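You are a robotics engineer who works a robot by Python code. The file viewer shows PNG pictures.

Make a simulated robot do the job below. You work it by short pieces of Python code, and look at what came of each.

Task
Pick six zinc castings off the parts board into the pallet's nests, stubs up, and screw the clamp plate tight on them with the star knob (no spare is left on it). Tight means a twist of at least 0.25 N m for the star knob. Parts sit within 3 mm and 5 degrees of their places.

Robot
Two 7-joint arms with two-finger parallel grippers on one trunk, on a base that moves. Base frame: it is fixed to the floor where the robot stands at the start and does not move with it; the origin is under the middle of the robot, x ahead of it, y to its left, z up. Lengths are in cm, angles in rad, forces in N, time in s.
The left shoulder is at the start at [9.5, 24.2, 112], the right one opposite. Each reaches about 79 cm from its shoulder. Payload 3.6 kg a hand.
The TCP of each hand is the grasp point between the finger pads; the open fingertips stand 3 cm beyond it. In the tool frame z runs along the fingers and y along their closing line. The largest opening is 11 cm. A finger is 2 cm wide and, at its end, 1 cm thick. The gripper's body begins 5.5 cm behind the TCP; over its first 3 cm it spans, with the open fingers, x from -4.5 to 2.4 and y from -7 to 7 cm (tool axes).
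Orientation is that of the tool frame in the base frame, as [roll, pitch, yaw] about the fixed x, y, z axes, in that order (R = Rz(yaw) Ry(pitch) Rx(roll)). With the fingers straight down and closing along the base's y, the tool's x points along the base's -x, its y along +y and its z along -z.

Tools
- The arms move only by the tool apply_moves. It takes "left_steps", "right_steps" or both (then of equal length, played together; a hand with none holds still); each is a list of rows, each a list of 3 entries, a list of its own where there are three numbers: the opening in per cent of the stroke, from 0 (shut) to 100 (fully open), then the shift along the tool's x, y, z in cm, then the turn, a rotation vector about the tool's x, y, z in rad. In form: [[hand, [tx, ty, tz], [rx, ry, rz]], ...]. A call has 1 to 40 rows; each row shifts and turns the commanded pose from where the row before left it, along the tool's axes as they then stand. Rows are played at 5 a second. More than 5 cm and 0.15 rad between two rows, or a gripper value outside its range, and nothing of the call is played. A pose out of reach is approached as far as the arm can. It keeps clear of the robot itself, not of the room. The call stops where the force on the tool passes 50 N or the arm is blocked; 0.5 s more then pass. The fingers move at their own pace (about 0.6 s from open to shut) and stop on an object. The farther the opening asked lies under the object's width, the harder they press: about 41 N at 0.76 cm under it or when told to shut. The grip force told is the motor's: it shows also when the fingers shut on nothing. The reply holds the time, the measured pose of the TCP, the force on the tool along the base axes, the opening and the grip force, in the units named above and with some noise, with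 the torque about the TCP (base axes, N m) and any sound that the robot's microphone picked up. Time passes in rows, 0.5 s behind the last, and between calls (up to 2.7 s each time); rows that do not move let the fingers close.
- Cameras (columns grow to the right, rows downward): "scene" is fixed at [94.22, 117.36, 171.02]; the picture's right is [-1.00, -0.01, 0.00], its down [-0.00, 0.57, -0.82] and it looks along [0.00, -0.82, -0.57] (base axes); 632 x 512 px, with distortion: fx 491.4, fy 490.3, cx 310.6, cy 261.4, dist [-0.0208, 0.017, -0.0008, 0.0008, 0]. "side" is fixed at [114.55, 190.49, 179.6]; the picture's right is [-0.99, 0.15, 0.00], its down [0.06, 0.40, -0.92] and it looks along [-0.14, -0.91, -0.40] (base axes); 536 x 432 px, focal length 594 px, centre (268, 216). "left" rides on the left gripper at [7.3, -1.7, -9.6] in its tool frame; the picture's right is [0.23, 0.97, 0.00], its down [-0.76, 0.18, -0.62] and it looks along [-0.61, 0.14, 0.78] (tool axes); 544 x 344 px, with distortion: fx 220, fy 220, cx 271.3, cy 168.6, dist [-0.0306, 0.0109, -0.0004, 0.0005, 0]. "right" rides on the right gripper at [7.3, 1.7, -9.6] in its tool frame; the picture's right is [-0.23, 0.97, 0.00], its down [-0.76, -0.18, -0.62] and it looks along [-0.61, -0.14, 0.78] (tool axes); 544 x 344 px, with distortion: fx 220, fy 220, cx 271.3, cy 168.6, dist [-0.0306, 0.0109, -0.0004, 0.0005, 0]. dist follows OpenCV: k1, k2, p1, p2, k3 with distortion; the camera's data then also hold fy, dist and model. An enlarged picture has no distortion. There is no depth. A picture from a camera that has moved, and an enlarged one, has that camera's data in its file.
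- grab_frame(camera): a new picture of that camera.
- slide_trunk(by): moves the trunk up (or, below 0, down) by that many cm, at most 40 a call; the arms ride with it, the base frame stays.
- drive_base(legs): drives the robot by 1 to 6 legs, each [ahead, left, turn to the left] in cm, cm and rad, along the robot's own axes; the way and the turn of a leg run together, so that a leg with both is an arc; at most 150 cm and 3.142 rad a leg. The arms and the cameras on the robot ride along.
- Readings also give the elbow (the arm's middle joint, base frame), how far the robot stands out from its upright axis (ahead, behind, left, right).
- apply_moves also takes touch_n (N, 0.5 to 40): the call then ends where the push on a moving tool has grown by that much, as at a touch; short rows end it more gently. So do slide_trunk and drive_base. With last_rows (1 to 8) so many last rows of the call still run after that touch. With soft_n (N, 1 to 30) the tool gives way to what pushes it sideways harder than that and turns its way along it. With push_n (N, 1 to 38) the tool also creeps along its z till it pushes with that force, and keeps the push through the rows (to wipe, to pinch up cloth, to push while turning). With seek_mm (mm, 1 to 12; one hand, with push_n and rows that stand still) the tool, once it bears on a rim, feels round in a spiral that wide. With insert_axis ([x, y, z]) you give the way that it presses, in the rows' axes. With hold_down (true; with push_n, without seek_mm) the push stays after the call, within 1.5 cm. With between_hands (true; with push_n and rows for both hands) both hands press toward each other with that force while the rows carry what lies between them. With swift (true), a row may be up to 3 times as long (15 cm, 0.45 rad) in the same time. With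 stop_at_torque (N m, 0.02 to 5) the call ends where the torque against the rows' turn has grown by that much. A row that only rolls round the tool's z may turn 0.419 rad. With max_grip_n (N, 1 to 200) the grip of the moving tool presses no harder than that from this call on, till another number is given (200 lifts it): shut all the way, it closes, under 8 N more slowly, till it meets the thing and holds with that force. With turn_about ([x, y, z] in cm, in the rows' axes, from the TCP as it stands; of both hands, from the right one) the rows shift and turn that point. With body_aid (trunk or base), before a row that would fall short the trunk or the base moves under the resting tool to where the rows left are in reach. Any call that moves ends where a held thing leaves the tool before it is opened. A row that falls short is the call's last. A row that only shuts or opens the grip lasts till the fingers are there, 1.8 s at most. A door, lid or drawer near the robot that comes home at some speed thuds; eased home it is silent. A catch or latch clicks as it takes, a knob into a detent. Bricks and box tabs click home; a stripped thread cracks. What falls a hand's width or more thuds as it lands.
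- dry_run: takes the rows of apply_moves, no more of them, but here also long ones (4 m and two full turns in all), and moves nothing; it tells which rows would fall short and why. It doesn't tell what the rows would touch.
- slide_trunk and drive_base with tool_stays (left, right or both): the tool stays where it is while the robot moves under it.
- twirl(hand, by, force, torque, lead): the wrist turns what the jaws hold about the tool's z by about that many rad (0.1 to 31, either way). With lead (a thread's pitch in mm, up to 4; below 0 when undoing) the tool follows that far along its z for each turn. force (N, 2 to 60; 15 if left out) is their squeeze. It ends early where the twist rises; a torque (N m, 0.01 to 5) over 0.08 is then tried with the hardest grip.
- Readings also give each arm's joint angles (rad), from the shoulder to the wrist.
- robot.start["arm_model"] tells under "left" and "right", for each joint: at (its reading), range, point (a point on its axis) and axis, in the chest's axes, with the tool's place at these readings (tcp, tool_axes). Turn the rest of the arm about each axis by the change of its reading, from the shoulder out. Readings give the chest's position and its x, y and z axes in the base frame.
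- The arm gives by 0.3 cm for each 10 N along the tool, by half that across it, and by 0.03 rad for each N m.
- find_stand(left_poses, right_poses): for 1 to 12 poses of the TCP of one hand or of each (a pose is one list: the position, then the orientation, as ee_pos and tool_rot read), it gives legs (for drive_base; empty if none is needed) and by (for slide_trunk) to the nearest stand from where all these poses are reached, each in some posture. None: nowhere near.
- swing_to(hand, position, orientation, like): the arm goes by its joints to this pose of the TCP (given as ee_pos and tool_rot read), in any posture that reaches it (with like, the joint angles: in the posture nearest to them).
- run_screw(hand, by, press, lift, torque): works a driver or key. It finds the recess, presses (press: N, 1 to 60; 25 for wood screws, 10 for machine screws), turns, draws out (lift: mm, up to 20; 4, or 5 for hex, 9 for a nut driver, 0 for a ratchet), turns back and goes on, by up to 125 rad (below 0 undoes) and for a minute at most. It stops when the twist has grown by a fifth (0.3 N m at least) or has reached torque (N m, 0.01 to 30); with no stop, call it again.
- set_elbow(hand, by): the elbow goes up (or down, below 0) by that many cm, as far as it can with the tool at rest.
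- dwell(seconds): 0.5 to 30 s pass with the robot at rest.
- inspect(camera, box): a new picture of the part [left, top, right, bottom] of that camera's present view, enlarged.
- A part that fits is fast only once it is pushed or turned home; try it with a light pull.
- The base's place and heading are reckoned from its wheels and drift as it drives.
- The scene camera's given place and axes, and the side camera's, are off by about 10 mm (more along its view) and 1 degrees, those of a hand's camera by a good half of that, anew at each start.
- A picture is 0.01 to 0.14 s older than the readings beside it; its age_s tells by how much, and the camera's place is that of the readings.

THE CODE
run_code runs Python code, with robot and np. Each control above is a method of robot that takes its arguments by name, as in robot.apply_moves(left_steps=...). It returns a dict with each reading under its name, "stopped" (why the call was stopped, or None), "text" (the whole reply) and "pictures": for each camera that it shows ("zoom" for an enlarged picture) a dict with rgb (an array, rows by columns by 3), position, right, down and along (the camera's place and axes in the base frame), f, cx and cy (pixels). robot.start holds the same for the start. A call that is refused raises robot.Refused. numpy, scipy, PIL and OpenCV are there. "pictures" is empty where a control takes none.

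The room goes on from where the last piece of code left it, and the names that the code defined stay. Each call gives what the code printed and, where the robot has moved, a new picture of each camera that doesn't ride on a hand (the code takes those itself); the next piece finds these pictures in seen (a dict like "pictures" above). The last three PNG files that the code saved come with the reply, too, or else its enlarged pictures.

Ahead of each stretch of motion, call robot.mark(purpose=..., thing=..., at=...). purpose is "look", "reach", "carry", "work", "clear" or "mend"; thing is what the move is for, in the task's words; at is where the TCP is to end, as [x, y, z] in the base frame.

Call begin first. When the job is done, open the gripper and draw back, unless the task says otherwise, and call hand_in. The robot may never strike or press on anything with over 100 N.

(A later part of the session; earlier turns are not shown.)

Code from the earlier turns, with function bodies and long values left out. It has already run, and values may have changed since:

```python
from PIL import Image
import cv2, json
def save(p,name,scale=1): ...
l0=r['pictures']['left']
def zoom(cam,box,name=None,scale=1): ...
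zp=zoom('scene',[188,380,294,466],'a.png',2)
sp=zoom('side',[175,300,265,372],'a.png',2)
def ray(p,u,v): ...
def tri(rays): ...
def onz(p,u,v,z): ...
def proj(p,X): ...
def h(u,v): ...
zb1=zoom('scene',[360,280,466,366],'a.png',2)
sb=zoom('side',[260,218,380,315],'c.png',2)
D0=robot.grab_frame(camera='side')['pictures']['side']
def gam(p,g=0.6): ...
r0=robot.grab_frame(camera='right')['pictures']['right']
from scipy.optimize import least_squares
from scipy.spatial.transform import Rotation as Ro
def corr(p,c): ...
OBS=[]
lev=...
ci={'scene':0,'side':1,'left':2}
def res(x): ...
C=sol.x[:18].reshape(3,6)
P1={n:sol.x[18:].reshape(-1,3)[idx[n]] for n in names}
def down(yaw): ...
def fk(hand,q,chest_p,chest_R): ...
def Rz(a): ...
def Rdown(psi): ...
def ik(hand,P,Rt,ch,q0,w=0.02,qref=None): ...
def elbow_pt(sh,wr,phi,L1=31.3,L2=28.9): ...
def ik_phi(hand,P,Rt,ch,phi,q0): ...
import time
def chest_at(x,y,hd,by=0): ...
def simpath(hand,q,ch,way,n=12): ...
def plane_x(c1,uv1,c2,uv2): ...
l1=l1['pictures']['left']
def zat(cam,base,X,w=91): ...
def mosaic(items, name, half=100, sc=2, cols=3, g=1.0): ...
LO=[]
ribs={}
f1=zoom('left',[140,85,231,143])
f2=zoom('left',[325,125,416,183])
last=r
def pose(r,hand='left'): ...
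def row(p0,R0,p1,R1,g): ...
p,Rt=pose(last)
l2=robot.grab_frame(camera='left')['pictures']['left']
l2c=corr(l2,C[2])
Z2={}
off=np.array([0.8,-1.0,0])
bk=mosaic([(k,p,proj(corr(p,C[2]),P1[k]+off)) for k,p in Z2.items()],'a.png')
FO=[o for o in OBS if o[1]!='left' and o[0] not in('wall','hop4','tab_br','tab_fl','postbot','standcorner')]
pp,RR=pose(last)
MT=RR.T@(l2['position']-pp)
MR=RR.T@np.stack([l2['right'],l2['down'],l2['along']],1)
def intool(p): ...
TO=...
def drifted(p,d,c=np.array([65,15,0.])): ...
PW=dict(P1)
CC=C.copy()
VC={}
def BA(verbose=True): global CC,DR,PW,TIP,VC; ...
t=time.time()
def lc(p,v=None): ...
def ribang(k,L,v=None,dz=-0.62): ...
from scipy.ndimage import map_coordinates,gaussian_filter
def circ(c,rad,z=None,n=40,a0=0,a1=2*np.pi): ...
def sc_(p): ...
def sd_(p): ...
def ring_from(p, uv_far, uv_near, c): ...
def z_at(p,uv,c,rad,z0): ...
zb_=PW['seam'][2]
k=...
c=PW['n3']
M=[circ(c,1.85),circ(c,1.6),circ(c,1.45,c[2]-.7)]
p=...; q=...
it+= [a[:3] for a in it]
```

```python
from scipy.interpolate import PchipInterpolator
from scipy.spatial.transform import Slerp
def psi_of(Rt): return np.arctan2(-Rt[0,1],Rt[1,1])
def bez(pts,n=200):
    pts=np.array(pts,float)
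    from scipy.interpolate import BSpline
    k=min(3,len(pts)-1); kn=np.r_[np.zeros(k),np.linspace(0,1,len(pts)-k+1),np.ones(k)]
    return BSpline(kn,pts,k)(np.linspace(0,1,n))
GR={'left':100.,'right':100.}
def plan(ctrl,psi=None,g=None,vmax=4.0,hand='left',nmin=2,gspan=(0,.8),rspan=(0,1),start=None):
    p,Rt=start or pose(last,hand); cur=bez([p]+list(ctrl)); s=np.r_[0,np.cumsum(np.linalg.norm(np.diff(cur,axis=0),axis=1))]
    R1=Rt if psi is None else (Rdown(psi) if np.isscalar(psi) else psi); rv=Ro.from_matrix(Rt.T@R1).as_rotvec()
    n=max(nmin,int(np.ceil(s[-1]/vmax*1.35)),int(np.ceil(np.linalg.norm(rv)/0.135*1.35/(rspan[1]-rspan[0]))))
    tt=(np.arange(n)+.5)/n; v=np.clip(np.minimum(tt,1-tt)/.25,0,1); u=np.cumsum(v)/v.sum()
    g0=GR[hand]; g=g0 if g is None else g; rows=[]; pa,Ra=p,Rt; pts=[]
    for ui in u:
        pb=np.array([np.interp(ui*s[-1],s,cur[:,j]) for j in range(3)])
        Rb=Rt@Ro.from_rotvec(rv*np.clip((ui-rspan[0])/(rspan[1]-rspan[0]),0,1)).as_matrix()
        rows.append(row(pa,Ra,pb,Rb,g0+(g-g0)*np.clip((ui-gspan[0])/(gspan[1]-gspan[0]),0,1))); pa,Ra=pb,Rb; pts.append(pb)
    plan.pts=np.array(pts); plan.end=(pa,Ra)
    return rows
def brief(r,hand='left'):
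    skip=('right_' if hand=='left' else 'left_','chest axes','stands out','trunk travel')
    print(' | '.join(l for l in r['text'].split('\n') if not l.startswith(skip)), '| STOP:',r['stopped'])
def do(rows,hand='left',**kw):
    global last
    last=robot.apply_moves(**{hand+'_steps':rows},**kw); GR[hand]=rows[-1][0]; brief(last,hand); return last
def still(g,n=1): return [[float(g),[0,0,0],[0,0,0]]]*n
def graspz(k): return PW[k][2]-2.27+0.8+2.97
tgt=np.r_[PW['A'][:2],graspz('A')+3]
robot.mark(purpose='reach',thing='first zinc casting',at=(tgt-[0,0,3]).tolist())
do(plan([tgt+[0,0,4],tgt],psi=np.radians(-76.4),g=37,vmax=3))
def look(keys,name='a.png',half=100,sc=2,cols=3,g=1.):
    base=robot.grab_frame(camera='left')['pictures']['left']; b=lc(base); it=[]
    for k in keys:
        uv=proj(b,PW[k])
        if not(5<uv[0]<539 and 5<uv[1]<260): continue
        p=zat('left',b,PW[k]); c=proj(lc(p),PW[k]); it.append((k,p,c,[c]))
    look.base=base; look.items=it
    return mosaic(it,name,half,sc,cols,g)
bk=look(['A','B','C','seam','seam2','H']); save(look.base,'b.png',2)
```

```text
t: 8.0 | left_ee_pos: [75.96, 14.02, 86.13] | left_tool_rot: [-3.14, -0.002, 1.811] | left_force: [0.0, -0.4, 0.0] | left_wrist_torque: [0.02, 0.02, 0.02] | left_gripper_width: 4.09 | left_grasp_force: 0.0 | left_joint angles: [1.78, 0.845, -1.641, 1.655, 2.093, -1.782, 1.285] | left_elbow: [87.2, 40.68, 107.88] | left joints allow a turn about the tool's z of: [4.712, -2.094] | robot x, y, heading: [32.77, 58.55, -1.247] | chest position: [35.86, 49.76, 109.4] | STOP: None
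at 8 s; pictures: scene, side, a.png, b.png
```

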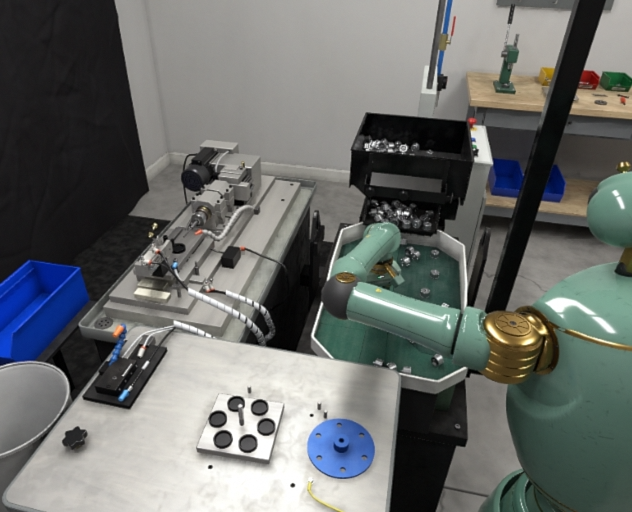

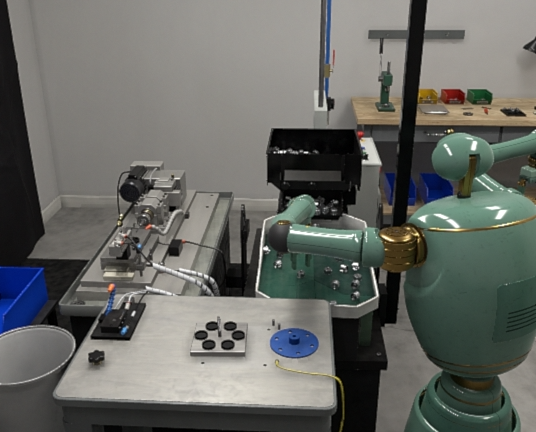

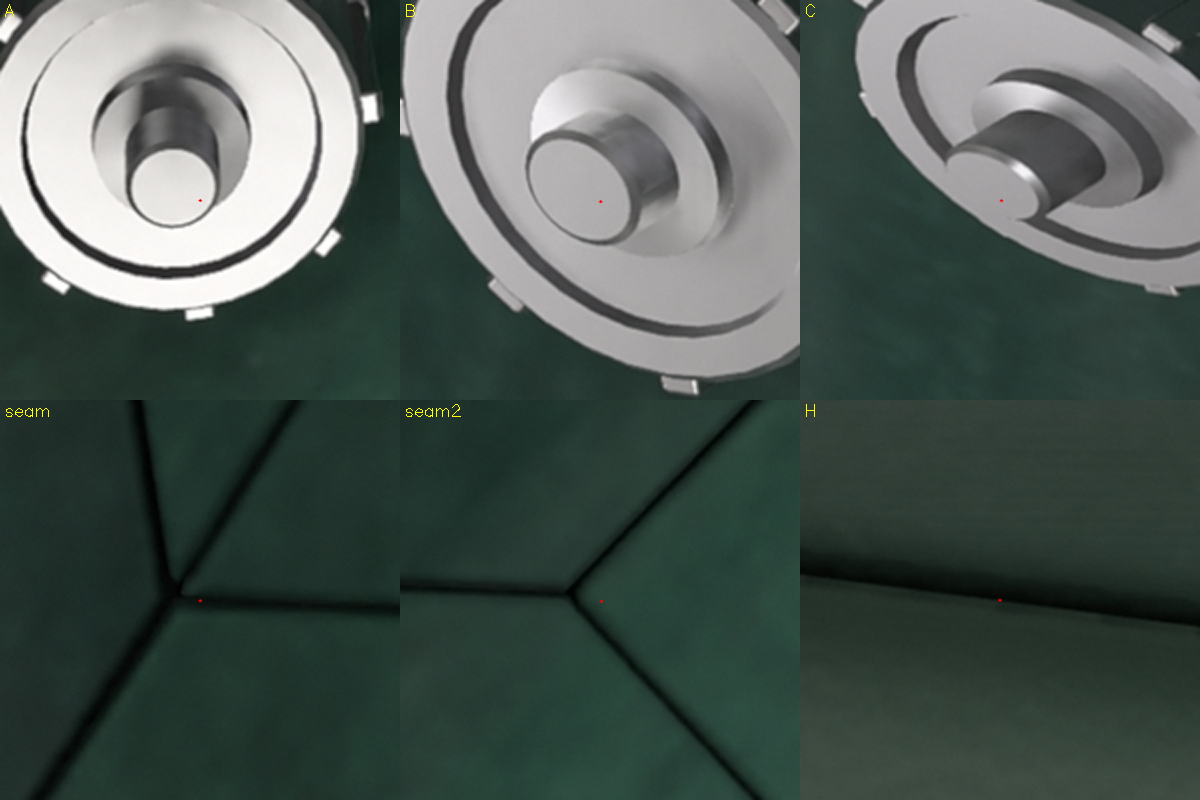

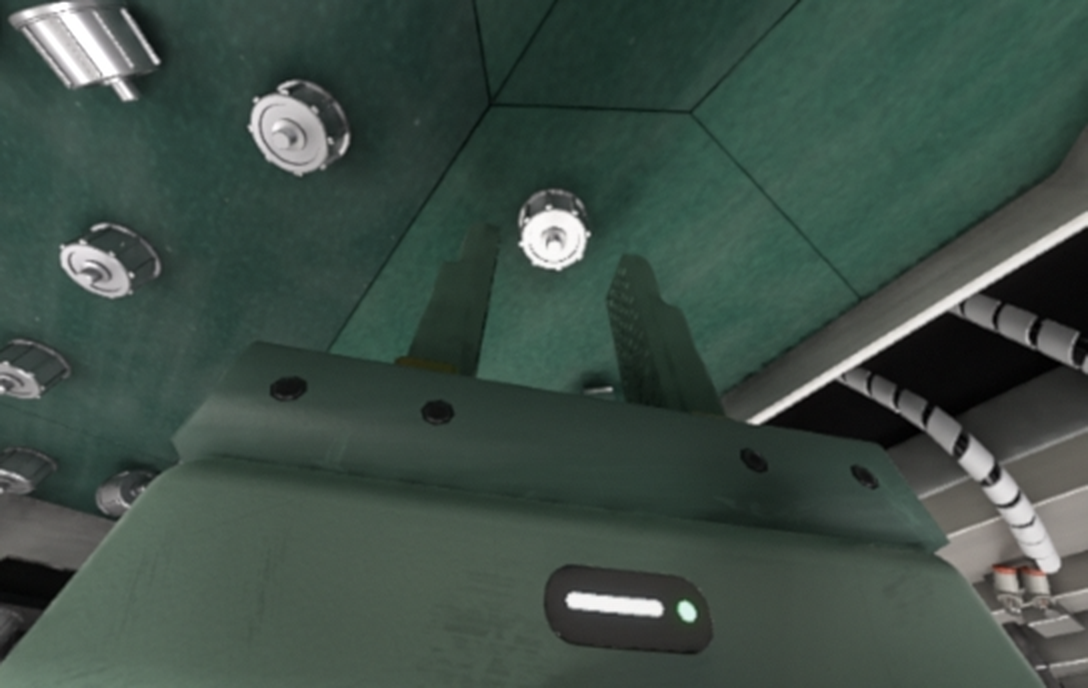

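```python
for xy in [(172,187),(580,189),(992,186),(175,597),(570,594)]:
    k,p,uv=bk(*xy); LO.append((k,'v3',p,uv,1.0))
BA()
for v in VC: print(v,VC[v]*[1,1,1,57,57,57])
pp,RR=pose(last); b=look.base; print(RR.T@(b['position']-pp),MT, Ro.from_matrix(MR.T@RR.T@np.stack([b['right'],b['down'],b['along']],1)).as_rotvec())
print(fk('left',last['left_joint angles'],np.array(last['chest position']),np.array(last['chest axes']).T)[0],pp,tgt)
```

```text
tip [-0.198  0.737]
  tip [ 0.372 -1.248]
  tip [ 0.42  -0.566]
  tip [-0.675  1.324]
cost 21.711636180945646 
 [[-0.878  1.711  0.6    0.006  0.016 -0.012]
 [-0.463  0.572 -0.289  0.008  0.001  0.005]
 [-0.331  0.502 -0.511  0.004 -0.009 -0.001]] 
sd mount [0.046 0.078 0.157 0.003 0.003 0.002] drift [-0.131 -0.859  0.001] tip [0.965 3.01  0.009]
A [75.866 13.848 81.346] [0.062 0.076 0.184]
B [66.15  13.273 81.343] [0.057 0.078 0.184]
C [59.519  4.123 81.345] [0.075 0.103 0.184]
D [57.29  19.467 81.345] [0.08  0.094 0.184]
E [54.713 -5.321 81.345] [0.097 0.134 0.184]
F [ 52.326 -16.546  81.345] [0.124 0.19  0.184]
G [68.379 -3.669 81.344] [0.076 0.124 0.184]
H [74.469 -3.598 81.346] [0.082 0.127 0.184]
I [78.732 -7.517 81.344] [0.099 0.155 0.184]
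hub [87.478 59.561 86.809] [0.133 0.207 0.232]
knob [139.214  59.408  86.816] [0.35  0.408 0.427]
n0 [108.912  50.863  86.968] [0.176 0.211 0.232]
n1 [103.978  51.731  86.968] [0.16  0.207 0.232]
n2 [102.254  56.447  86.967] [0.16  0.21  0.232]
n3 [105.481  60.289  86.968] [0.175 0.218 0.232]
n4 [110.411  59.427  86.968] [0.189 0.221 0.232]
n5 [112.126  54.722  86.968] [0.19  0.217 0.232]
seam [71.845 16.817 78.976] [0.057 0.073 0.188]
studtop [107.215  55.579  91.745] [0.175 0.224 0.234]
thole [93.172 51.858 84.404] [0.131 0.198 0.233]
v0 [-0.001  0.011 -0.014 -0.008 -0.009 -0.007]
v1 [-0.012  0.015  0.011 -0.025 -0.021  0.026]
v2 [-0.04  -0.049  0.009  0.046 -0.009 -0.014]
v3 [ 0.056  0.015 -0.011 -0.002  0.031 -0.013]
[ 7.264 -1.895 -9.472] [ 7.381 -1.713 -9.836] [0.002 0.001 0.002]
[75.972 14.052 86.105] [75.96 14.02 86.13] [75.981 13.848 85.933]
at 8 s; pictures: none, as the robot has not moved
```

```python
print(look.base['position'],look.base['along'].tolist())
for it in look.items: print(it[1]['position'],it[1]['along'].tolist())
g=robot.grab_frame(camera='left'); print(g.keys()); b=g['pictures']['left']; print(b['position'],b['along'].tolist())
for rr,pc in ((robot.start,l0),):
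    pp,RR=pose(rr); print(RR.T@(pc['position']-pp),(RR.T@np.stack([pc['right'],pc['down'],pc['along']],1)).T.round(4).tolist())
pp,RR=pose(robot.start,'right'); pc=r0; print(RR.T@(pc['position']-pp),(RR.T@np.stack([pc['right'],pc['down'],pc['along']],1)).T.round(4).tolist())
print(Ro.from_euler('xyz',[-3.141,.001,1.893]).as_matrix().T@(l1['position']-[72.9,17.32,100.72]))
print(l2['position'],[p['position'] for p in Z2.values()][:2], MR.T.round(4).tolist())
```

```text
[72.41 20.61 95.62] [0.2809, -0.5532, -0.7842]
[72.41 20.61 95.62] [0.2809, -0.5532, -0.7842]
[72.41 20.61 95.62] [0.2809, -0.5532, -0.7842]
[72.41 20.61 95.62] [0.2809, -0.5532, -0.7842]
[72.41 20.61 95.62] [0.2809, -0.5532, -0.7842]
[72.41 20.61 95.62] [0.2809, -0.5532, -0.7842]
[72.41 20.61 95.62] [0.2809, -0.5532, -0.7842]
dict_keys(['stopped', 'text', 'taken', 'pictures'])
[72.41 20.61 95.62] [0.2809, -0.5532, -0.7842]
[ 7.401 -1.651 -9.53 ] [[0.2267, 0.9739, -0.0008], [-0.7606, 0.1765, -0.6248], [-0.6084, 0.1424, 0.7808]]
[ 7.259  1.889 -9.701] [[-0.2279, 0.9737, -0.0003], [-0.7616, -0.1784, -0.623], [-0.6066, -0.1418, 0.7822]]
[ 7.293 -1.669 -9.706]
[ 69.04  23.8  107.47] [array([ 69.04,  23.8 , 107.47]), array([ 69.04,  23.8 , 107.47])] [[0.2268, 0.9739, -0.0005], [-0.7615, 0.177, -0.6234], [-0.6072, 0.1417, 0.7818]]
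at 8 s; pictures: none, as the robot has not moved
```

```python
MT=np.array([7.3,-1.72,-9.62]); 
al=np.array([-0.6073,0.1418,0.7817]); al/=np.linalg.norm(al); rt=np.array([al[1],-al[0],0]); rt/=np.linalg.norm(rt); MR=np.stack([rt,np.cross(al,rt),al],1); print(MR.T)
TO=[(1,-5.5,intool(f1),h(693,207)),(-1,-5.5,intool(f1),h(686,522)),(1,5.5,intool(f2),h(380,137)),(-1,5.5,intool(f2),h(244,390))]
def rawpose(r,hand='left'): return np.array(r[hand+'_ee_pos'],float), Ro.from_euler('xyz',r[hand+'_tool_rot']).as_matrix()
def fuse(r,pic,verbose=False):
    p1,R1=rawpose(r); R2=Ro.from_matrix(np.stack([pic['right'],pic['down'],pic['along']],1)@MR.T).as_matrix(); p2=pic['position']-R2@MT
    p3,R3,_=fk('left',r['left_joint angles'],np.array(r['chest position']),np.array(r['chest axes']).T)
    if verbose: print('fuse',p1,p2,p3,Ro.from_matrix(R1.T@R2).as_rotvec(),Ro.from_matrix(R1.T@R3).as_rotvec())
    return .375*p1+.375*p2+.25*p3, Ro.from_matrix([R1,R2,R3]).mean([1,1,.5]).as_matrix()
def setpose(pic,e):
    pic['position']=e[0]+e[1]@MT; pic['right'],pic['down'],pic['along']=(e[1]@MR).T; return pic
rv1={'left_ee_pos':[72.9,17.32,100.72],'left_tool_rot':[-3.141,0.001,1.893],'left_joint angles':[1.861,0.859,-1.428,1.777,2.436,-2.192,1.702],'chest position':[35.45,50.75,112.46],'chest axes':[[0.3083,-0.9277,-0.2107],[0.949,0.3152,0.0005],[0.066,-0.2001,0.9776]]}
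rv2={'left_ee_pos':[73.0,17.33,97.64],'left_tool_rot':[-3.141,0.001,1.893],'left_joint angles':[2.089,0.885,-1.681,1.827,2.421,-1.99,1.595],'chest position':[35.86,49.8,109.48],'chest axes':[[0.3062,-0.9206,-0.2425],[0.9489,0.3156,0.0001],[0.0765,-0.2301,0.9702]]}
EV={'v0':fuse(robot.start,l0,1),'v1':fuse(rv1,l1,1),'v2':fuse(rv2,l2,1),'v3':fuse(last,look.base,1)}
for o in LO: setpose(o[2],EV[o[1]])
BA()
for v in VC: print(v,VC[v]*[1,1,1,57,57,57])
last['est']=EV['v3']
def pose(r,hand='left'): return r['est'] if hand=='left' and 'est' in r else rawpose(r,hand)
```

```text
[[ 0.227  0.974  0.   ]
 [-0.761  0.178 -0.624]
 [-0.607  0.142  0.782]]
fuse [ 51.33  25.   100.82] [ 51.243  25.076 100.741] [ 51.19   24.921 100.755] [-0.001 -0.001  0.001] [-0.    -0.001 -0.   ]
fuse [ 72.9   17.32 100.72] [ 72.932  17.365 100.775] [ 72.903  17.302 100.884] [ 0.001  0.004 -0.   ] [-0.001  0.002  0.002]
fuse [73.   17.33 97.64] [72.979 17.411 97.855] [72.976 17.421 97.824] [-0.     0.     0.001] [0.    0.001 0.   ]
fuse [75.96 14.02 86.13] [75.802 13.965 85.97 ] [75.972 14.052 86.105] [-0.002  0.002  0.002] [-0.002 -0.001  0.   ]
  tip [-0.12   0.619]
  tip [ 0.188 -1.258]
  tip [ 0.539 -0.417]
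  tip [-0.751  1.22 ]
cost 18.27761331755054 
 [[-0.562  1.553  1.094  0.006  0.015 -0.012]
 [-0.126  0.336  0.644  0.007 -0.     0.006]
 [-0.363  0.546 -0.692  0.003 -0.006  0.001]] 
sd mount [0.043 0.077 0.157 0.003 0.002 0.002] drift [ 0.12  -0.809  0.001] tip [ 0.963  3.014 -0.001]
A [75.897 13.942 81.66 ] [0.058 0.075 0.182]
B [66.235 13.37  81.657] [0.054 0.077 0.182]
C [59.663  4.279 81.658] [0.071 0.102 0.182]
D [57.43  19.527 81.658] [0.078 0.093 0.182]
E [54.907 -5.088 81.657] [0.092 0.133 0.183]
F [ 52.54  -16.255  81.658] [0.119 0.189 0.183]
G [68.47  -3.471 81.657] [0.071 0.124 0.183]
H [74.527 -3.421 81.659] [0.076 0.126 0.183]
I [78.767 -7.307 81.657] [0.094 0.155 0.183]
hub [87.385 59.398 87.111] [0.131 0.207 0.23 ]
knob [138.841  59.277  87.152] [0.35  0.405 0.425]
n0 [108.708  50.755  87.276] [0.175 0.21  0.23 ]
n1 [103.8    51.618  87.277] [0.16  0.206 0.23 ]
n2 [102.081  56.308  87.276] [0.159 0.21  0.23 ]
n3 [105.285  60.129  87.276] [0.174 0.217 0.23 ]
n4 [110.19   59.272  87.276] [0.188 0.22  0.23 ]
n5 [111.901  54.593  87.277] [0.19  0.216 0.23 ]
seam [71.898 16.898 79.317] [0.053 0.073 0.187]
studtop [107.01   55.443  92.026] [0.175 0.223 0.233]
thole [93.057 51.74  84.719] [0.129 0.198 0.232]
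v0 [-0.001  0.004 -0.005 -0.004 -0.007 -0.005]
v1 [ 0.007 -0.005  0.023  0.002  0.015  0.01 ]
v2 [-0.014 -0.006 -0.033  0.01  -0.02  -0.022]
v3 [ 0.007  0.008  0.011 -0.001  0.007  0.008]
at 8 s; pictures: none, as the robot has not moved
```

```python
def tips(e,w,thick=0):
    return np.array([e[0]+e[1]@[sx*TIP[0],sy*(w/2+thick),TIP[1]] for sx in(1,-1) for sy in(-1,1)])
e=last['est']
s3=zat('side',sd_(D0),PW['A']+[0,0,1],w=60); q=sd_(s3)
bks=mosaic([('side',s3,proj(q,PW['A']+[0,0,1]),[proj(q,tips(e,4.09)),proj(q,PW['A'])])],'a.png',half=110,sc=4,cols=1,g=.6)
b=setpose(look.base,e)
f3=zoom('left',[230,105,330,168]); setpose(f3,e); q=lc(f3,'v3')
im=cv2.resize(gam(f3,.45)['rgb'],None,fx=2,fy=2,interpolation=cv2.INTER_CUBIC)
for a in proj(corr(f3,CC[2]),tips(e,4.09)): print((a+.5)*2-.5); cv2.circle(im,tuple(np.round((a+.5)*2-.5).astype(int).tolist()),2,(255,0,0),-1)
Image.fromarray(im).save('b.png')
```

```text
[231.429  94.882]
[875.795 233.081]
[181.802 365.294]
[781.148 484.145]
at 8 s; pictures: a.png, b.png
```

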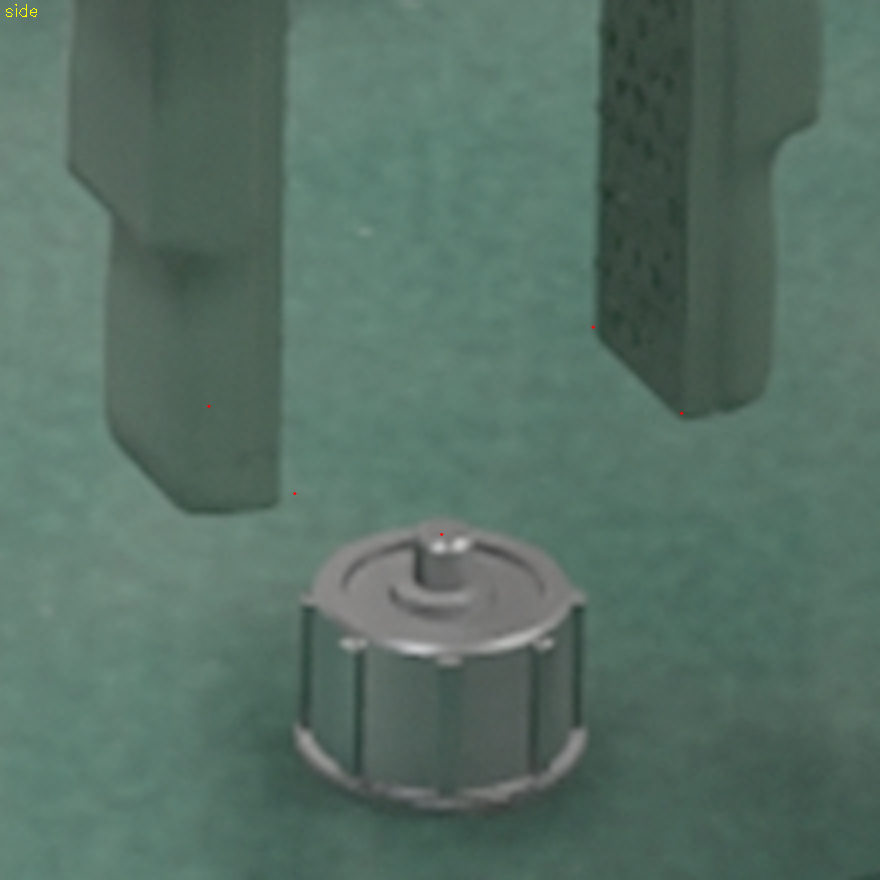

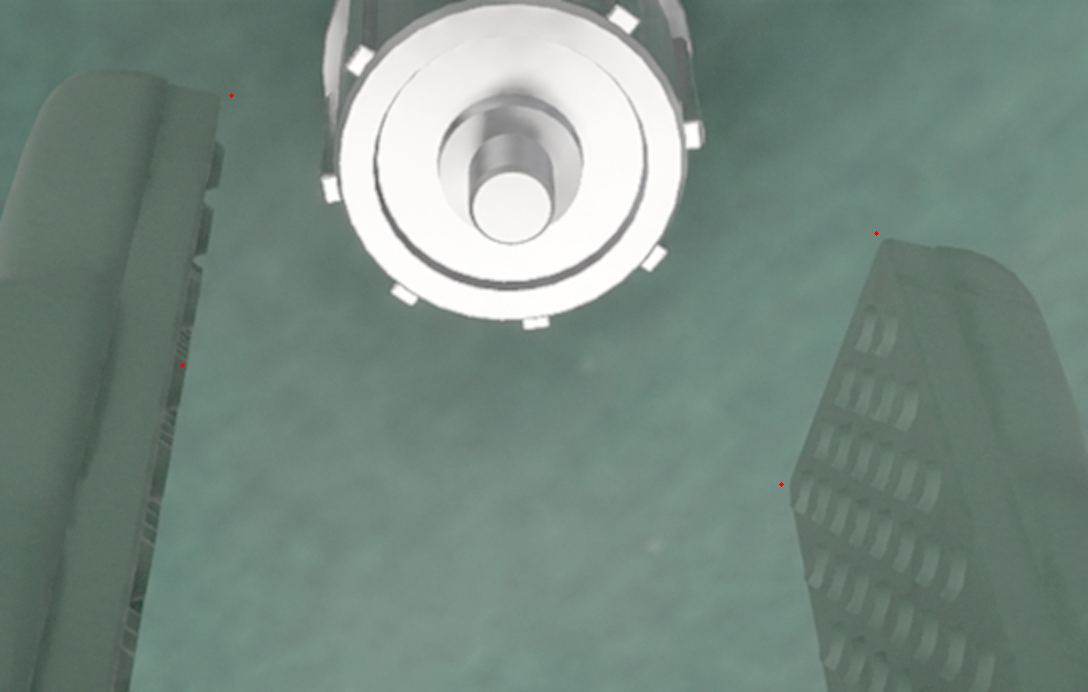

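```python
TO+=[(1,-2.04,intool(f3),h(221,94)),(1,2.04,intool(f3),h(884,236)),(-1,2.04,intool(f3),h(789,486))]
TF=[('v3',1,-2.04,'side',s3,bks(688,420)[2]),('v3',-1,-2.04,'side',s3,bks(598,334)[2]),('v3',1,2.04,'side',s3,bks(279,505)[2])]
def axes(q): return np.stack([q['right'],q['down'],q['along']],1)
def camp(p,base):
    q=dict(p)
    for a in('position','right','down','along'): q[a]=base[a]
    return q
OLD={'v0':0}
def BA(verbose=True,show=None):
    global PW,CC,VC,DR,TIP
    names=sorted({o[0] for o in FO}|{o[0] for o in LO}); idx={n:i for i,n in enumerate(names)}
    views=sorted({o[1] for o in LO}); vi={v:i for i,v in enumerate(views)}; nv=len(views)
    def un(x): return x[:18].reshape(3,6),x[18:24].reshape(2,3),x[24:27],x[27:27+6*nv].reshape(nv,6),x[27+6*nv:].reshape(-1,3)
    def res(x,rep=False):
        C,dr,tp,V,X=un(x); r=[]; ca={}
        for k,c,p,uv,sg in FO:
            if c not in ca: ca[c]=corr(p,C[ci[c]])
            e=proj(camp(p,ca[c]),X[idx[k]])-uv; r+=list(e/sg)
            if rep and np.abs(e/sg).max()>2: print('  res',k,c,e)
        for k,v,p,uv,sg in LO:
            if v not in ca:
                q=corr(p,C[2]+V[vi[v]]); ca[v]=drifted(q,dr[OLD[v]]) if v in OLD else q
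            e=proj(camp(p,ca[v]),X[idx[k]])-uv; r+=list(e/sg)
            if rep and np.abs(e/sg).max()>2: print('  res',k,v,e)
        tc=corr(TO[0][2],C[2])
        for sx,y,p,uv in TO:
            e=proj(camp(p,tc),[sx*tp[0],y+np.sign(y)*tp[2],tp[1]])-uv; r+=list(e/1.5)
            if rep and np.abs(e).max()>2: print('  tip',e)
        for v,sx,y,c,p,uv in TF:
            Xw=ca[v]['position']+axes(ca[v])@axes(tc).T@(np.array([sx*tp[0],y+np.sign(y)*tp[2],tp[1]])-tc['position'])
            e=proj(camp(p,ca[c]),Xw)-uv; r+=list(e/1.)
            if rep and np.abs(e).max()>1.5: print('  tipf',v,c,e)
        r+=[(tp[0]-1)/.2,(tp[1]-3)/.1,tp[2]/.1]
        for g in lev:
            z=np.array([X[idx[k],2] for k in g]); r+=list((z-z.mean())/0.01)
        s=np.array([.7,.7,1.3,.012,.012,.012])
        r+=list(C[0]/s/1.5)+list(C[1]/s/1.5)+list(C[2]/(s*.55))+list((dr/[2,2,.03]).ravel())+list((V/[.05,.05,.05,.001,.001,.001]).ravel())
        return np.array(r)
    x0=np.concatenate([CC.ravel(),DR.ravel(),TIP]+[VC.get(v,np.zeros(6)) for v in views]+[PW[n] for n in names])
    s=least_squares(res,x0,loss='soft_l1',f_scale=2,x_scale='jac',max_nfev=20,ftol=1e-5)
    CC,DR,TIP,V,X=un(s.x); VC={v:V[vi[v]] for v in views}; PW.update({n:X[idx[n]] for n in names})
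    sd=np.sqrt(np.diag(np.linalg.pinv(s.jac.T@s.jac))); S=un(sd)
    if verbose:
        res(s.x,True); print('cost',s.cost,'mount',CC[2],'sd',S[0][2],'drift',DR.ravel(),'tip',TIP)
        for n in show or []: print(n,PW[n],S[4][idx[n]])
DR=np.array([DR,[0,0,0]])
BA(show=list('ABCDGH')+['seam','n5'])
def truepose(v):
    q=corr(setpose({},EV[v]),CC[2]+VC[v]); tc=corr(TO[0][2],CC[2]); Rm=axes(q)@axes(tc).T
    return q['position']-Rm@tc['position'],Rm
print(truepose('v3')[0],EV['v3'][0])
```

```text
cost 21.588708747943432 mount [-0.392  0.572 -0.94   0.002 -0.004  0.001] sd [0.038 0.075 0.092 0.003 0.002 0.001] drift [ 0.094 -0.714  0.001 -0.    -0.     0.   ] tip [0.977 3.02  0.096]
A [75.875 14.009 81.769] [0.043 0.047 0.121]
B [66.169 13.437 81.767] [0.047 0.049 0.121]
C [59.582  4.316 81.769] [0.069 0.075 0.121]
D [57.34  19.608 81.768] [0.076 0.072 0.121]
G [68.424 -3.464 81.767] [0.062 0.101 0.121]
H [74.505 -3.415 81.768] [0.063 0.104 0.121]
seam [71.858 16.981 79.419] [0.042 0.048 0.124]
n5 [112.024  54.789  87.379] [0.155 0.21  0.18 ]
[75.933 13.992 86.035] [75.904 14.007 86.064]
at 8 s; pictures: none, as the robot has not moved
```

```python
last['est']=truepose('v3')
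def graspz(k): return PW[k][2]-2.30+0.8+3.02
tgt=np.r_[PW['A'][:2],graspz('A')]
do(plan([tgt],psi=np.radians(-76.4),vmax=1.2,nmin=3)+still(18,1))
def snap():
    b=robot.grab_frame(camera='left')['pictures']['left']; e=fuse(last,b); last['est']=e; return setpose(b,e)
def lz(box):
    return setpose(zoom('left',box),last['est'])
b=snap(); print(last['est'][0],tgt)
HB=[225,100,335,170]
g1=lz(HB); save(gam(g1,.6),'b.png',2)
s4=zat('side',sd_(D0),PW['A'],w=60); q=sd_(s4)
bks=mosaic([('side',s4,proj(q,PW['A']),[proj(q,tips(last['est'],2.7)),proj(q,PW['A'])])],'a.png',half=110,sc=3,cols=1,g=.6)
```

```text
t: 9.8 | left_ee_pos: [75.89, 13.95, 83.3] | left_tool_rot: [-3.139, 0.007, 1.809] | left_force: [1.1, -1.3, 1.4] | left_wrist_torque: [0.01, -0.01, 0.0] | left_gripper_width: 2.63 | left_grasp_force: 32.4 | left_joint angles: [1.717, 0.84, -1.639, 1.646, 2.016, -1.717, 1.257] | left_elbow: [86.82, 40.63, 106.55] | left joints allow a turn about the tool's z of: [4.712, -2.094] | robot x, y, heading: [32.77, 58.55, -1.247] | chest position: [35.85, 49.76, 109.41] | STOP: None
[75.836 13.95  83.365] [75.875 14.009 83.289]
at 10 s; pictures: scene, side, b.png, a.png
```

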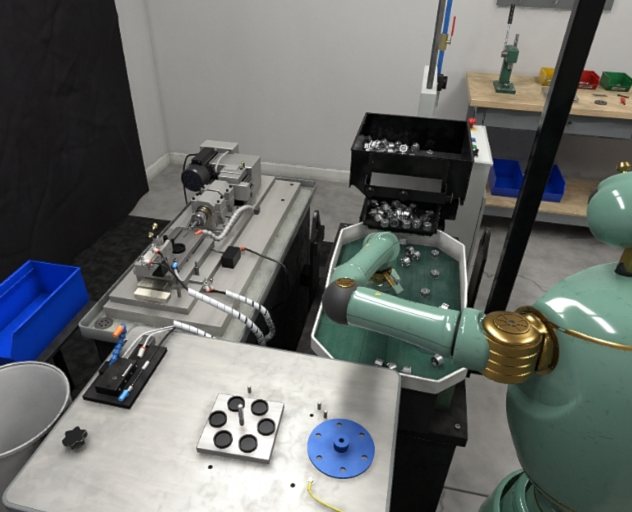

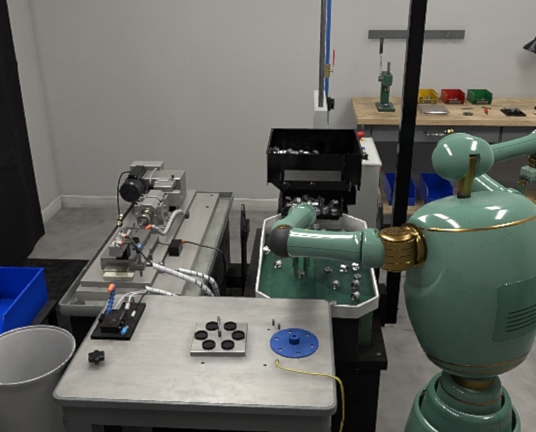

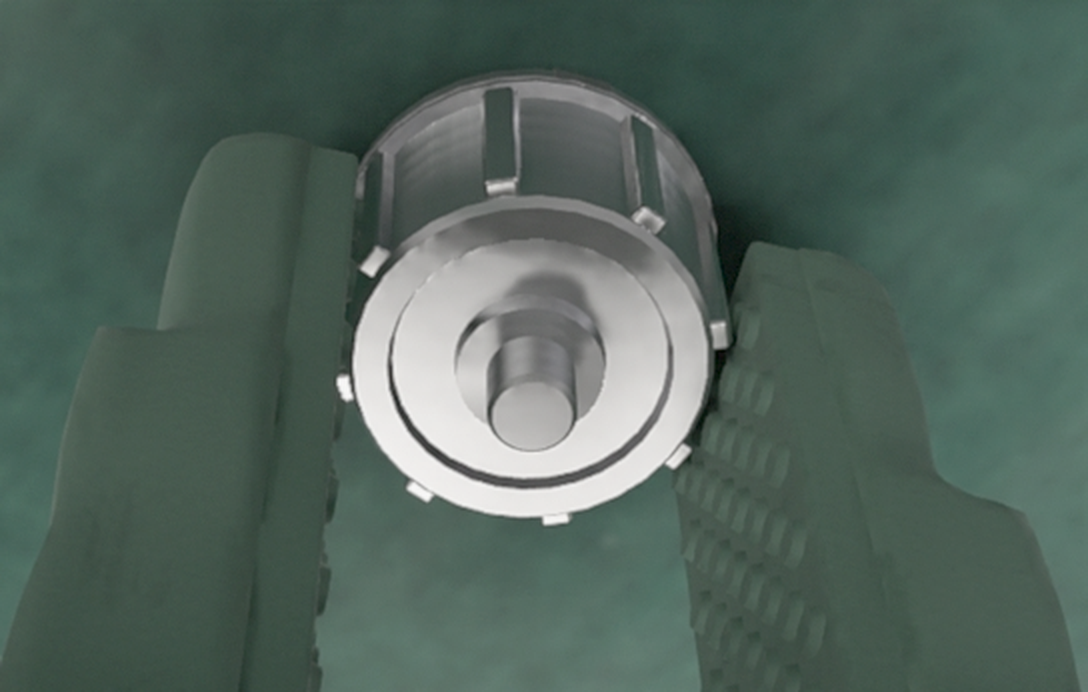

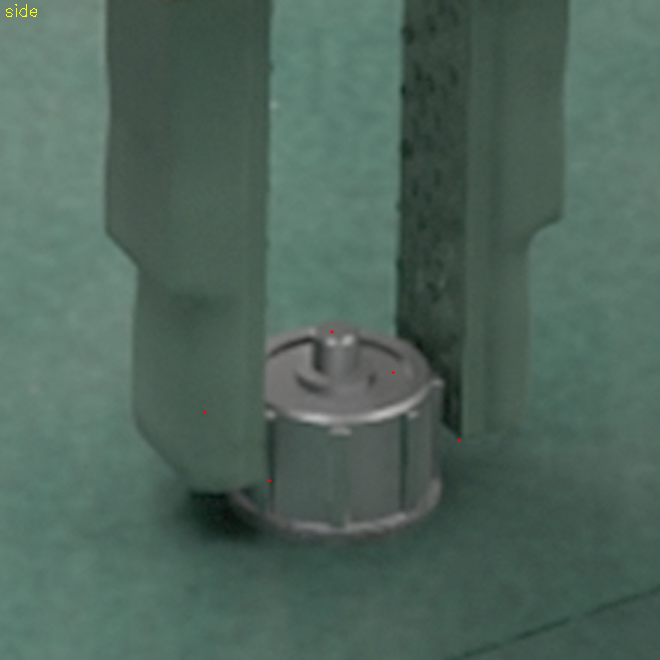

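```python
def carry_rows(n,psi=np.radians(-35),hov=92.7,top=99):
    p,_=pose(last); t=np.r_[PW[n][:2],hov]
    return plan([p+[0,0,6],np.r_[p[:2]*.85+t[:2]*.15,top-2],np.r_[p[:2]*.15+t[:2]*.85,top],np.r_[t[:2],top],t],psi=psi,vmax=4.5,rspan=(.1,.9))
rows=carry_rows('n2',top=97); print(len(rows),robot.dry_run(left_steps=rows)['text']); print(plan.pts.round(1).tolist())
robot.mark(purpose='carry',thing='first zinc casting to its nest',at=[*PW['n2'][:2].tolist(),90.6])
do(rows)
b=snap(); print(last['est'][0],plan.end[0]); save(gam(b,.7),'a.png',2)
g2=lz(HB); save(gam(g2,.6),'b.png',2)
```

```text
18 every row is in reach
[[75.8, 14.0, 83.8], [75.9, 14.1, 85.3], [76.3, 14.6, 87.5], [77.3, 16.3, 90.2], [79.2, 19.5, 92.4], [81.4, 22.9, 93.7], [83.6, 26.5, 94.6], [85.8, 30.1, 95.2], [88.1, 33.8, 95.7], [90.3, 37.4, 96.0], [92.6, 41.0, 96.3], [94.9, 44.7, 96.6], [97.1, 48.3, 96.7], [99.4, 52.0, 96.8], [101.1, 54.8, 96.2], [102.0, 56.2, 94.6], [102.2, 56.5, 93.2], [102.2, 56.5, 92.7]]
t: 13.7 | left_ee_pos: [102.35, 56.59, 92.95] | left_tool_rot: [3.132, -0.003, 2.527] | left_force: [-0.2, 0.3, 0.0] | left_wrist_torque: [-0.02, -0.01, 0.02] | left_gripper_width: 2.63 | left_grasp_force: 32.3 | left_joint angles: [2.058, 2.089, -1.571, 1.745, 2.299, -2.265, 1.098] | left_elbow: [82.6, 76.25, 105.89] | left joints allow a turn about the tool's z of: [4.538, -2.967] | robot x, y, heading: [32.77, 58.55, -1.247] | chest position: [35.75, 49.73, 109.35] | STOP: None
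[102.345  56.547  92.945] [102.164  56.509  92.7  ]
at 14 s; pictures: scene, side, a.png, b.png
```

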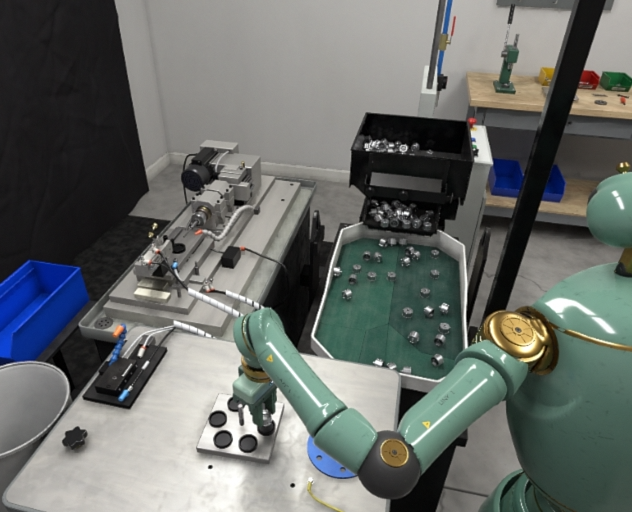

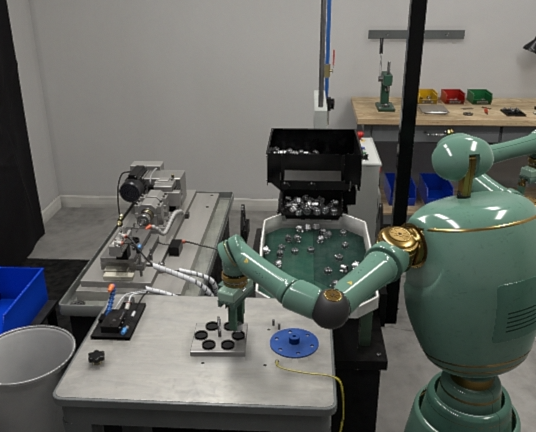

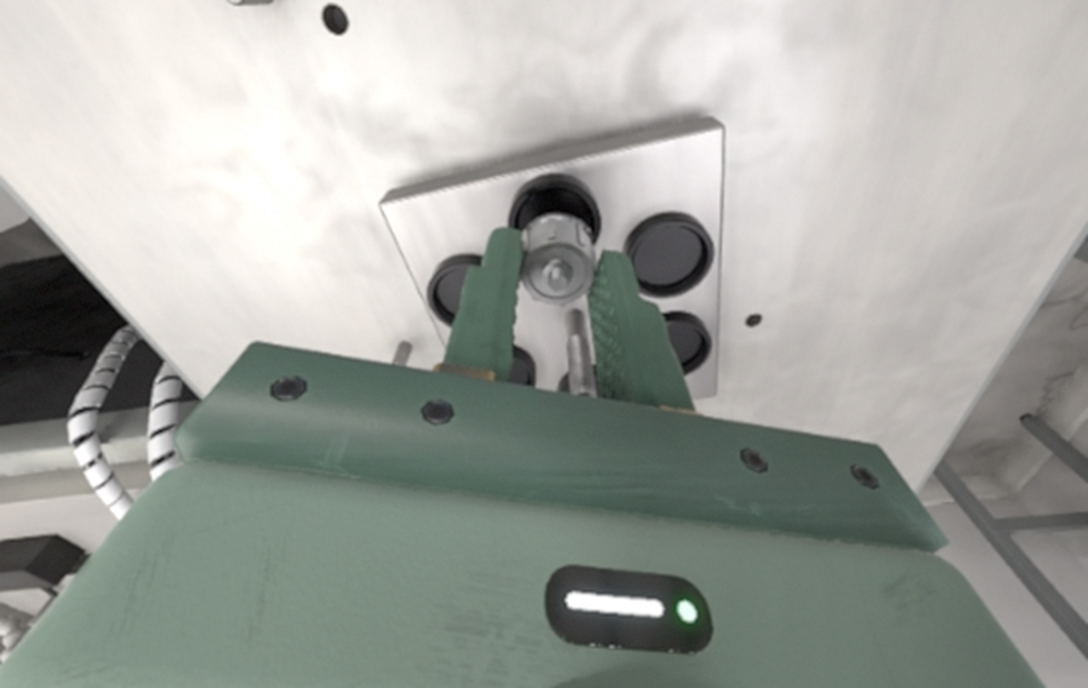

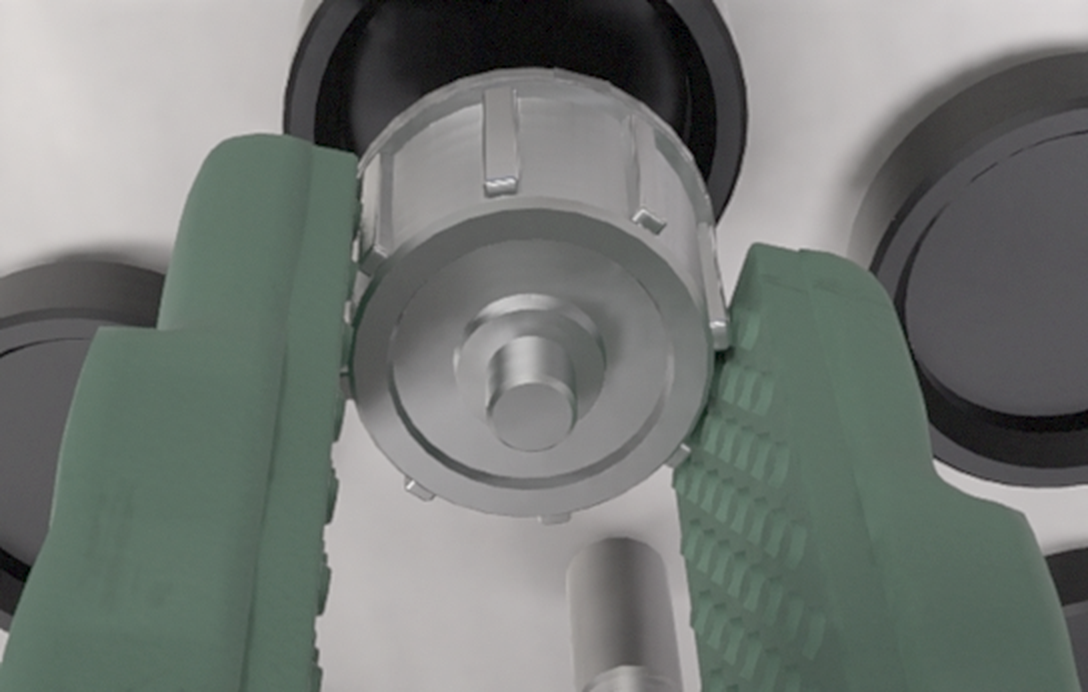

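```python
EV['v4']=last['est']
def edges(q,X,Xo,w,pol,thr=2.0,sig=1.0):
    G=gaussian_filter((255*(q['rgb'].mean(2)/255.)**.6),sig); H,W=G.shape
    rgb=gaussian_filter(q['rgb'].astype(float),(1.5,1.5,0)); green=(rgb[...,1]>1.25*rgb[...,0]+2)&(rgb[...,1]>rgb[...,2])
    uv=proj(q,X); out=[]
    tg=np.roll(uv,-1,0)-np.roll(uv,1,0); nr=np.stack([tg[:,1],-tg[:,0]],1); nr/=np.linalg.norm(nr,axis=1)[:,None]
    nr*=np.sign(((proj(q,Xo)-uv)*nr).sum(1))[:,None]; s=np.arange(-w,w+.01,.25)
    for i in range(len(uv)):
        P=uv[i]+s[:,None]*nr[i]
        if P[:,0].min()<2 or P[:,1].min()<2 or P[:,0].max()>W-3 or P[:,1].max()>H-3: continue
        pr=map_coordinates(G,[P[:,1],P[:,0]],order=1); d=gaussian_filter(np.gradient(pr,.25),2); d=np.abs(d) if pol==0 else d*pol
        j=d.argmax()
        if d[j]<thr or j<2 or j>len(s)-3: continue
        jj=np.clip([j-12,j+12],0,len(s)-1)
        if edges.nogreen and green[P[jj,1].astype(int),P[jj,0].astype(int)].any(): continue
        out.append((i,P[j],nr[i]))
    return out
edges.nogreen=True
def fitring(q,c,rings,ws=(14,6,3),freez=False,freer=False,n=90):
    # rings: (radius,dz,polarity,side) side: +1 far half, -1 near half, 0 all
    c=np.array(c,float); dr=np.zeros(len(rings))
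    for w in ws:
        E=[]
        for j,(rad,dz,pol,side) in enumerate(rings):
            X=circ(c,rad+dr[j],c[2]+dz,n); v=X[:,:2]-q['position'][:2]; o=(X[:,:2]-c[:2])/rad; f=(v*o).sum(1)/np.linalg.norm(v,axis=1)
            E+=[(j,i,P,nr) for i,P,nr in edges(q,X,circ(c,rad+.1+dr[j],c[2]+dz,n),w,pol) if side==0 or f[i]*side>0.05]
        J=np.array([e[0] for e in E]);I=np.array([e[1] for e in E]);P=np.array([e[2] for e in E]);N=np.array([e[3] for e in E])
        RA=np.array([r_[0] for r_ in rings]);DZ=np.array([r_[1] for r_ in rings]);A=I*2*np.pi/n
        def f(x):
            rr=RA[J]+x[3:][J]; X=np.stack([x[0]+rr*np.cos(A),x[1]+rr*np.sin(A),x[2]+DZ[J]],1)
            return np.r_[((proj(q,X)-P)*N).sum(1),(x[2]-c[2])*(1e-3 if freez else 1e4),x[3:]*(1e-3 if freer else 1e4)]
        def rho(z):
            o=np.stack([np.log1p(z),1/(1+z),-1/(1+z)**2]); o[:,len(E):]=np.stack([z[len(E):],np.ones(len(z)-len(E)),np.zeros(len(z)-len(E))]); return o
        s=least_squares(f,np.r_[c,dr],loss=rho,f_scale=max(.7,w/5)); c=s.x[:3]; dr=s.x[3:]
    rs=s.fun[:len(E)]; fitring.P=P; fitring.info='n=%d inl=%d med=%.2f R=%s'%(len(E),(np.abs(rs)<1).sum(),np.median(np.abs(rs)),RA+dr)
    return c
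NH=PW['n0'][2]-PW['c_bl'][2]; print(NH)
NR=[(1.83,-0.03,1,1),(1.83,-NH,1,-1),(1.58,0,1,1)]
for nm,q in (('scene',sc_(zp)),('side',sd_(sp))):
    for i in range(6): print(nm,i,fitring(q,PW['n%d'%i],NR,ws=(3,2),freer=True)-PW['n%d'%i],fitring.info)
def look(keys,v=None,name='a.png',half=100,sc=2,cols=3,g=1.):
    b=lc(setpose(robot.grab_frame(camera='left')['pictures']['left'],last['est'])); it=[]
    for k in keys:
        uv=proj(b,PW[k])
        if not(3<uv[0]<541 and 3<uv[1]<260): continue
        p=setpose(zat('left',b,PW[k]),last['est']); c=proj(lc(p),PW[k]); it.append((k,p,c,[c]))
    look.items=it
    return mosaic(it,name,half,sc,cols,g) if name else None
look(['n1','n2','n3','n4'],name=None); NI=look.items; it=[]
for k,p,c,_ in NI:
    X=fitring(lc(p),PW[k],NR); print(k,X-PW[k],fitring.info); it.append((k,p,c,[fitring.P]))
mosaic(it,'b.png',half=170,sc=2,cols=2,g=.6)
bk=look(['c_br','c_fr','c_fl','thole'],half=70,sc=3,cols=2)
```

```text
0.8584436643648417
scene 0 [ 0.021 -0.028  0.   ] n=120 inl=120 med=0.22 R=[1.84  1.854 1.602]
scene 1 [ 0.012 -0.032  0.   ] n=130 inl=129 med=0.23 R=[1.843 1.862 1.602]
scene 2 [ 0.015 -0.028  0.   ] n=128 inl=128 med=0.02 R=[1.843 1.858 1.601]
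scene 3 [ 0.012 -0.011  0.   ] n=130 inl=129 med=0.13 R=[1.844 1.856 1.602]
scene 4 [ 0.023 -0.015  0.   ] n=132 inl=131 med=0.04 R=[1.841 1.86  1.601]
scene 5 [ 0.026 -0.029  0.   ] n=130 inl=129 med=0.23 R=[1.842 1.855 1.603]
side 0 [ 0.017 -0.077  0.   ] n=88 inl=87 med=0.05 R=[1.824 1.827 1.594]
side 1 [-0.004 -0.081  0.   ] n=103 inl=103 med=0.03 R=[1.83  1.832 1.598]
side 2 [ 0.003 -0.089  0.   ] n=103 inl=103 med=0.11 R=[1.83  1.842 1.6  ]
side 3 [ 0.002 -0.048  0.   ] n=108 inl=107 med=0.04 R=[1.841 1.835 1.598]
side 4 [ 0.019 -0.06   0.   ] n=104 inl=104 med=0.14 R=[1.833 1.841 1.603]
side 5 [ 0.023 -0.067 -0.   ] n=104 inl=104 med=0.05 R=[1.835 1.835 1.597]
n1 [-0.04   0.088  0.   ] n=52 inl=36 med=0.47 R=[1.83 1.83 1.58]
n2 [0.183 0.09  0.   ] n=41 inl=25 med=0.75 R=[1.83 1.83 1.58]
n3 [0.054 0.227 0.   ] n=80 inl=51 med=0.70 R=[1.83 1.83 1.58]
n4 [0.06  0.254 0.   ] n=59 inl=36 med=0.74 R=[1.83 1.83 1.58]
at 14 s; pictures: b.png, a.png
```

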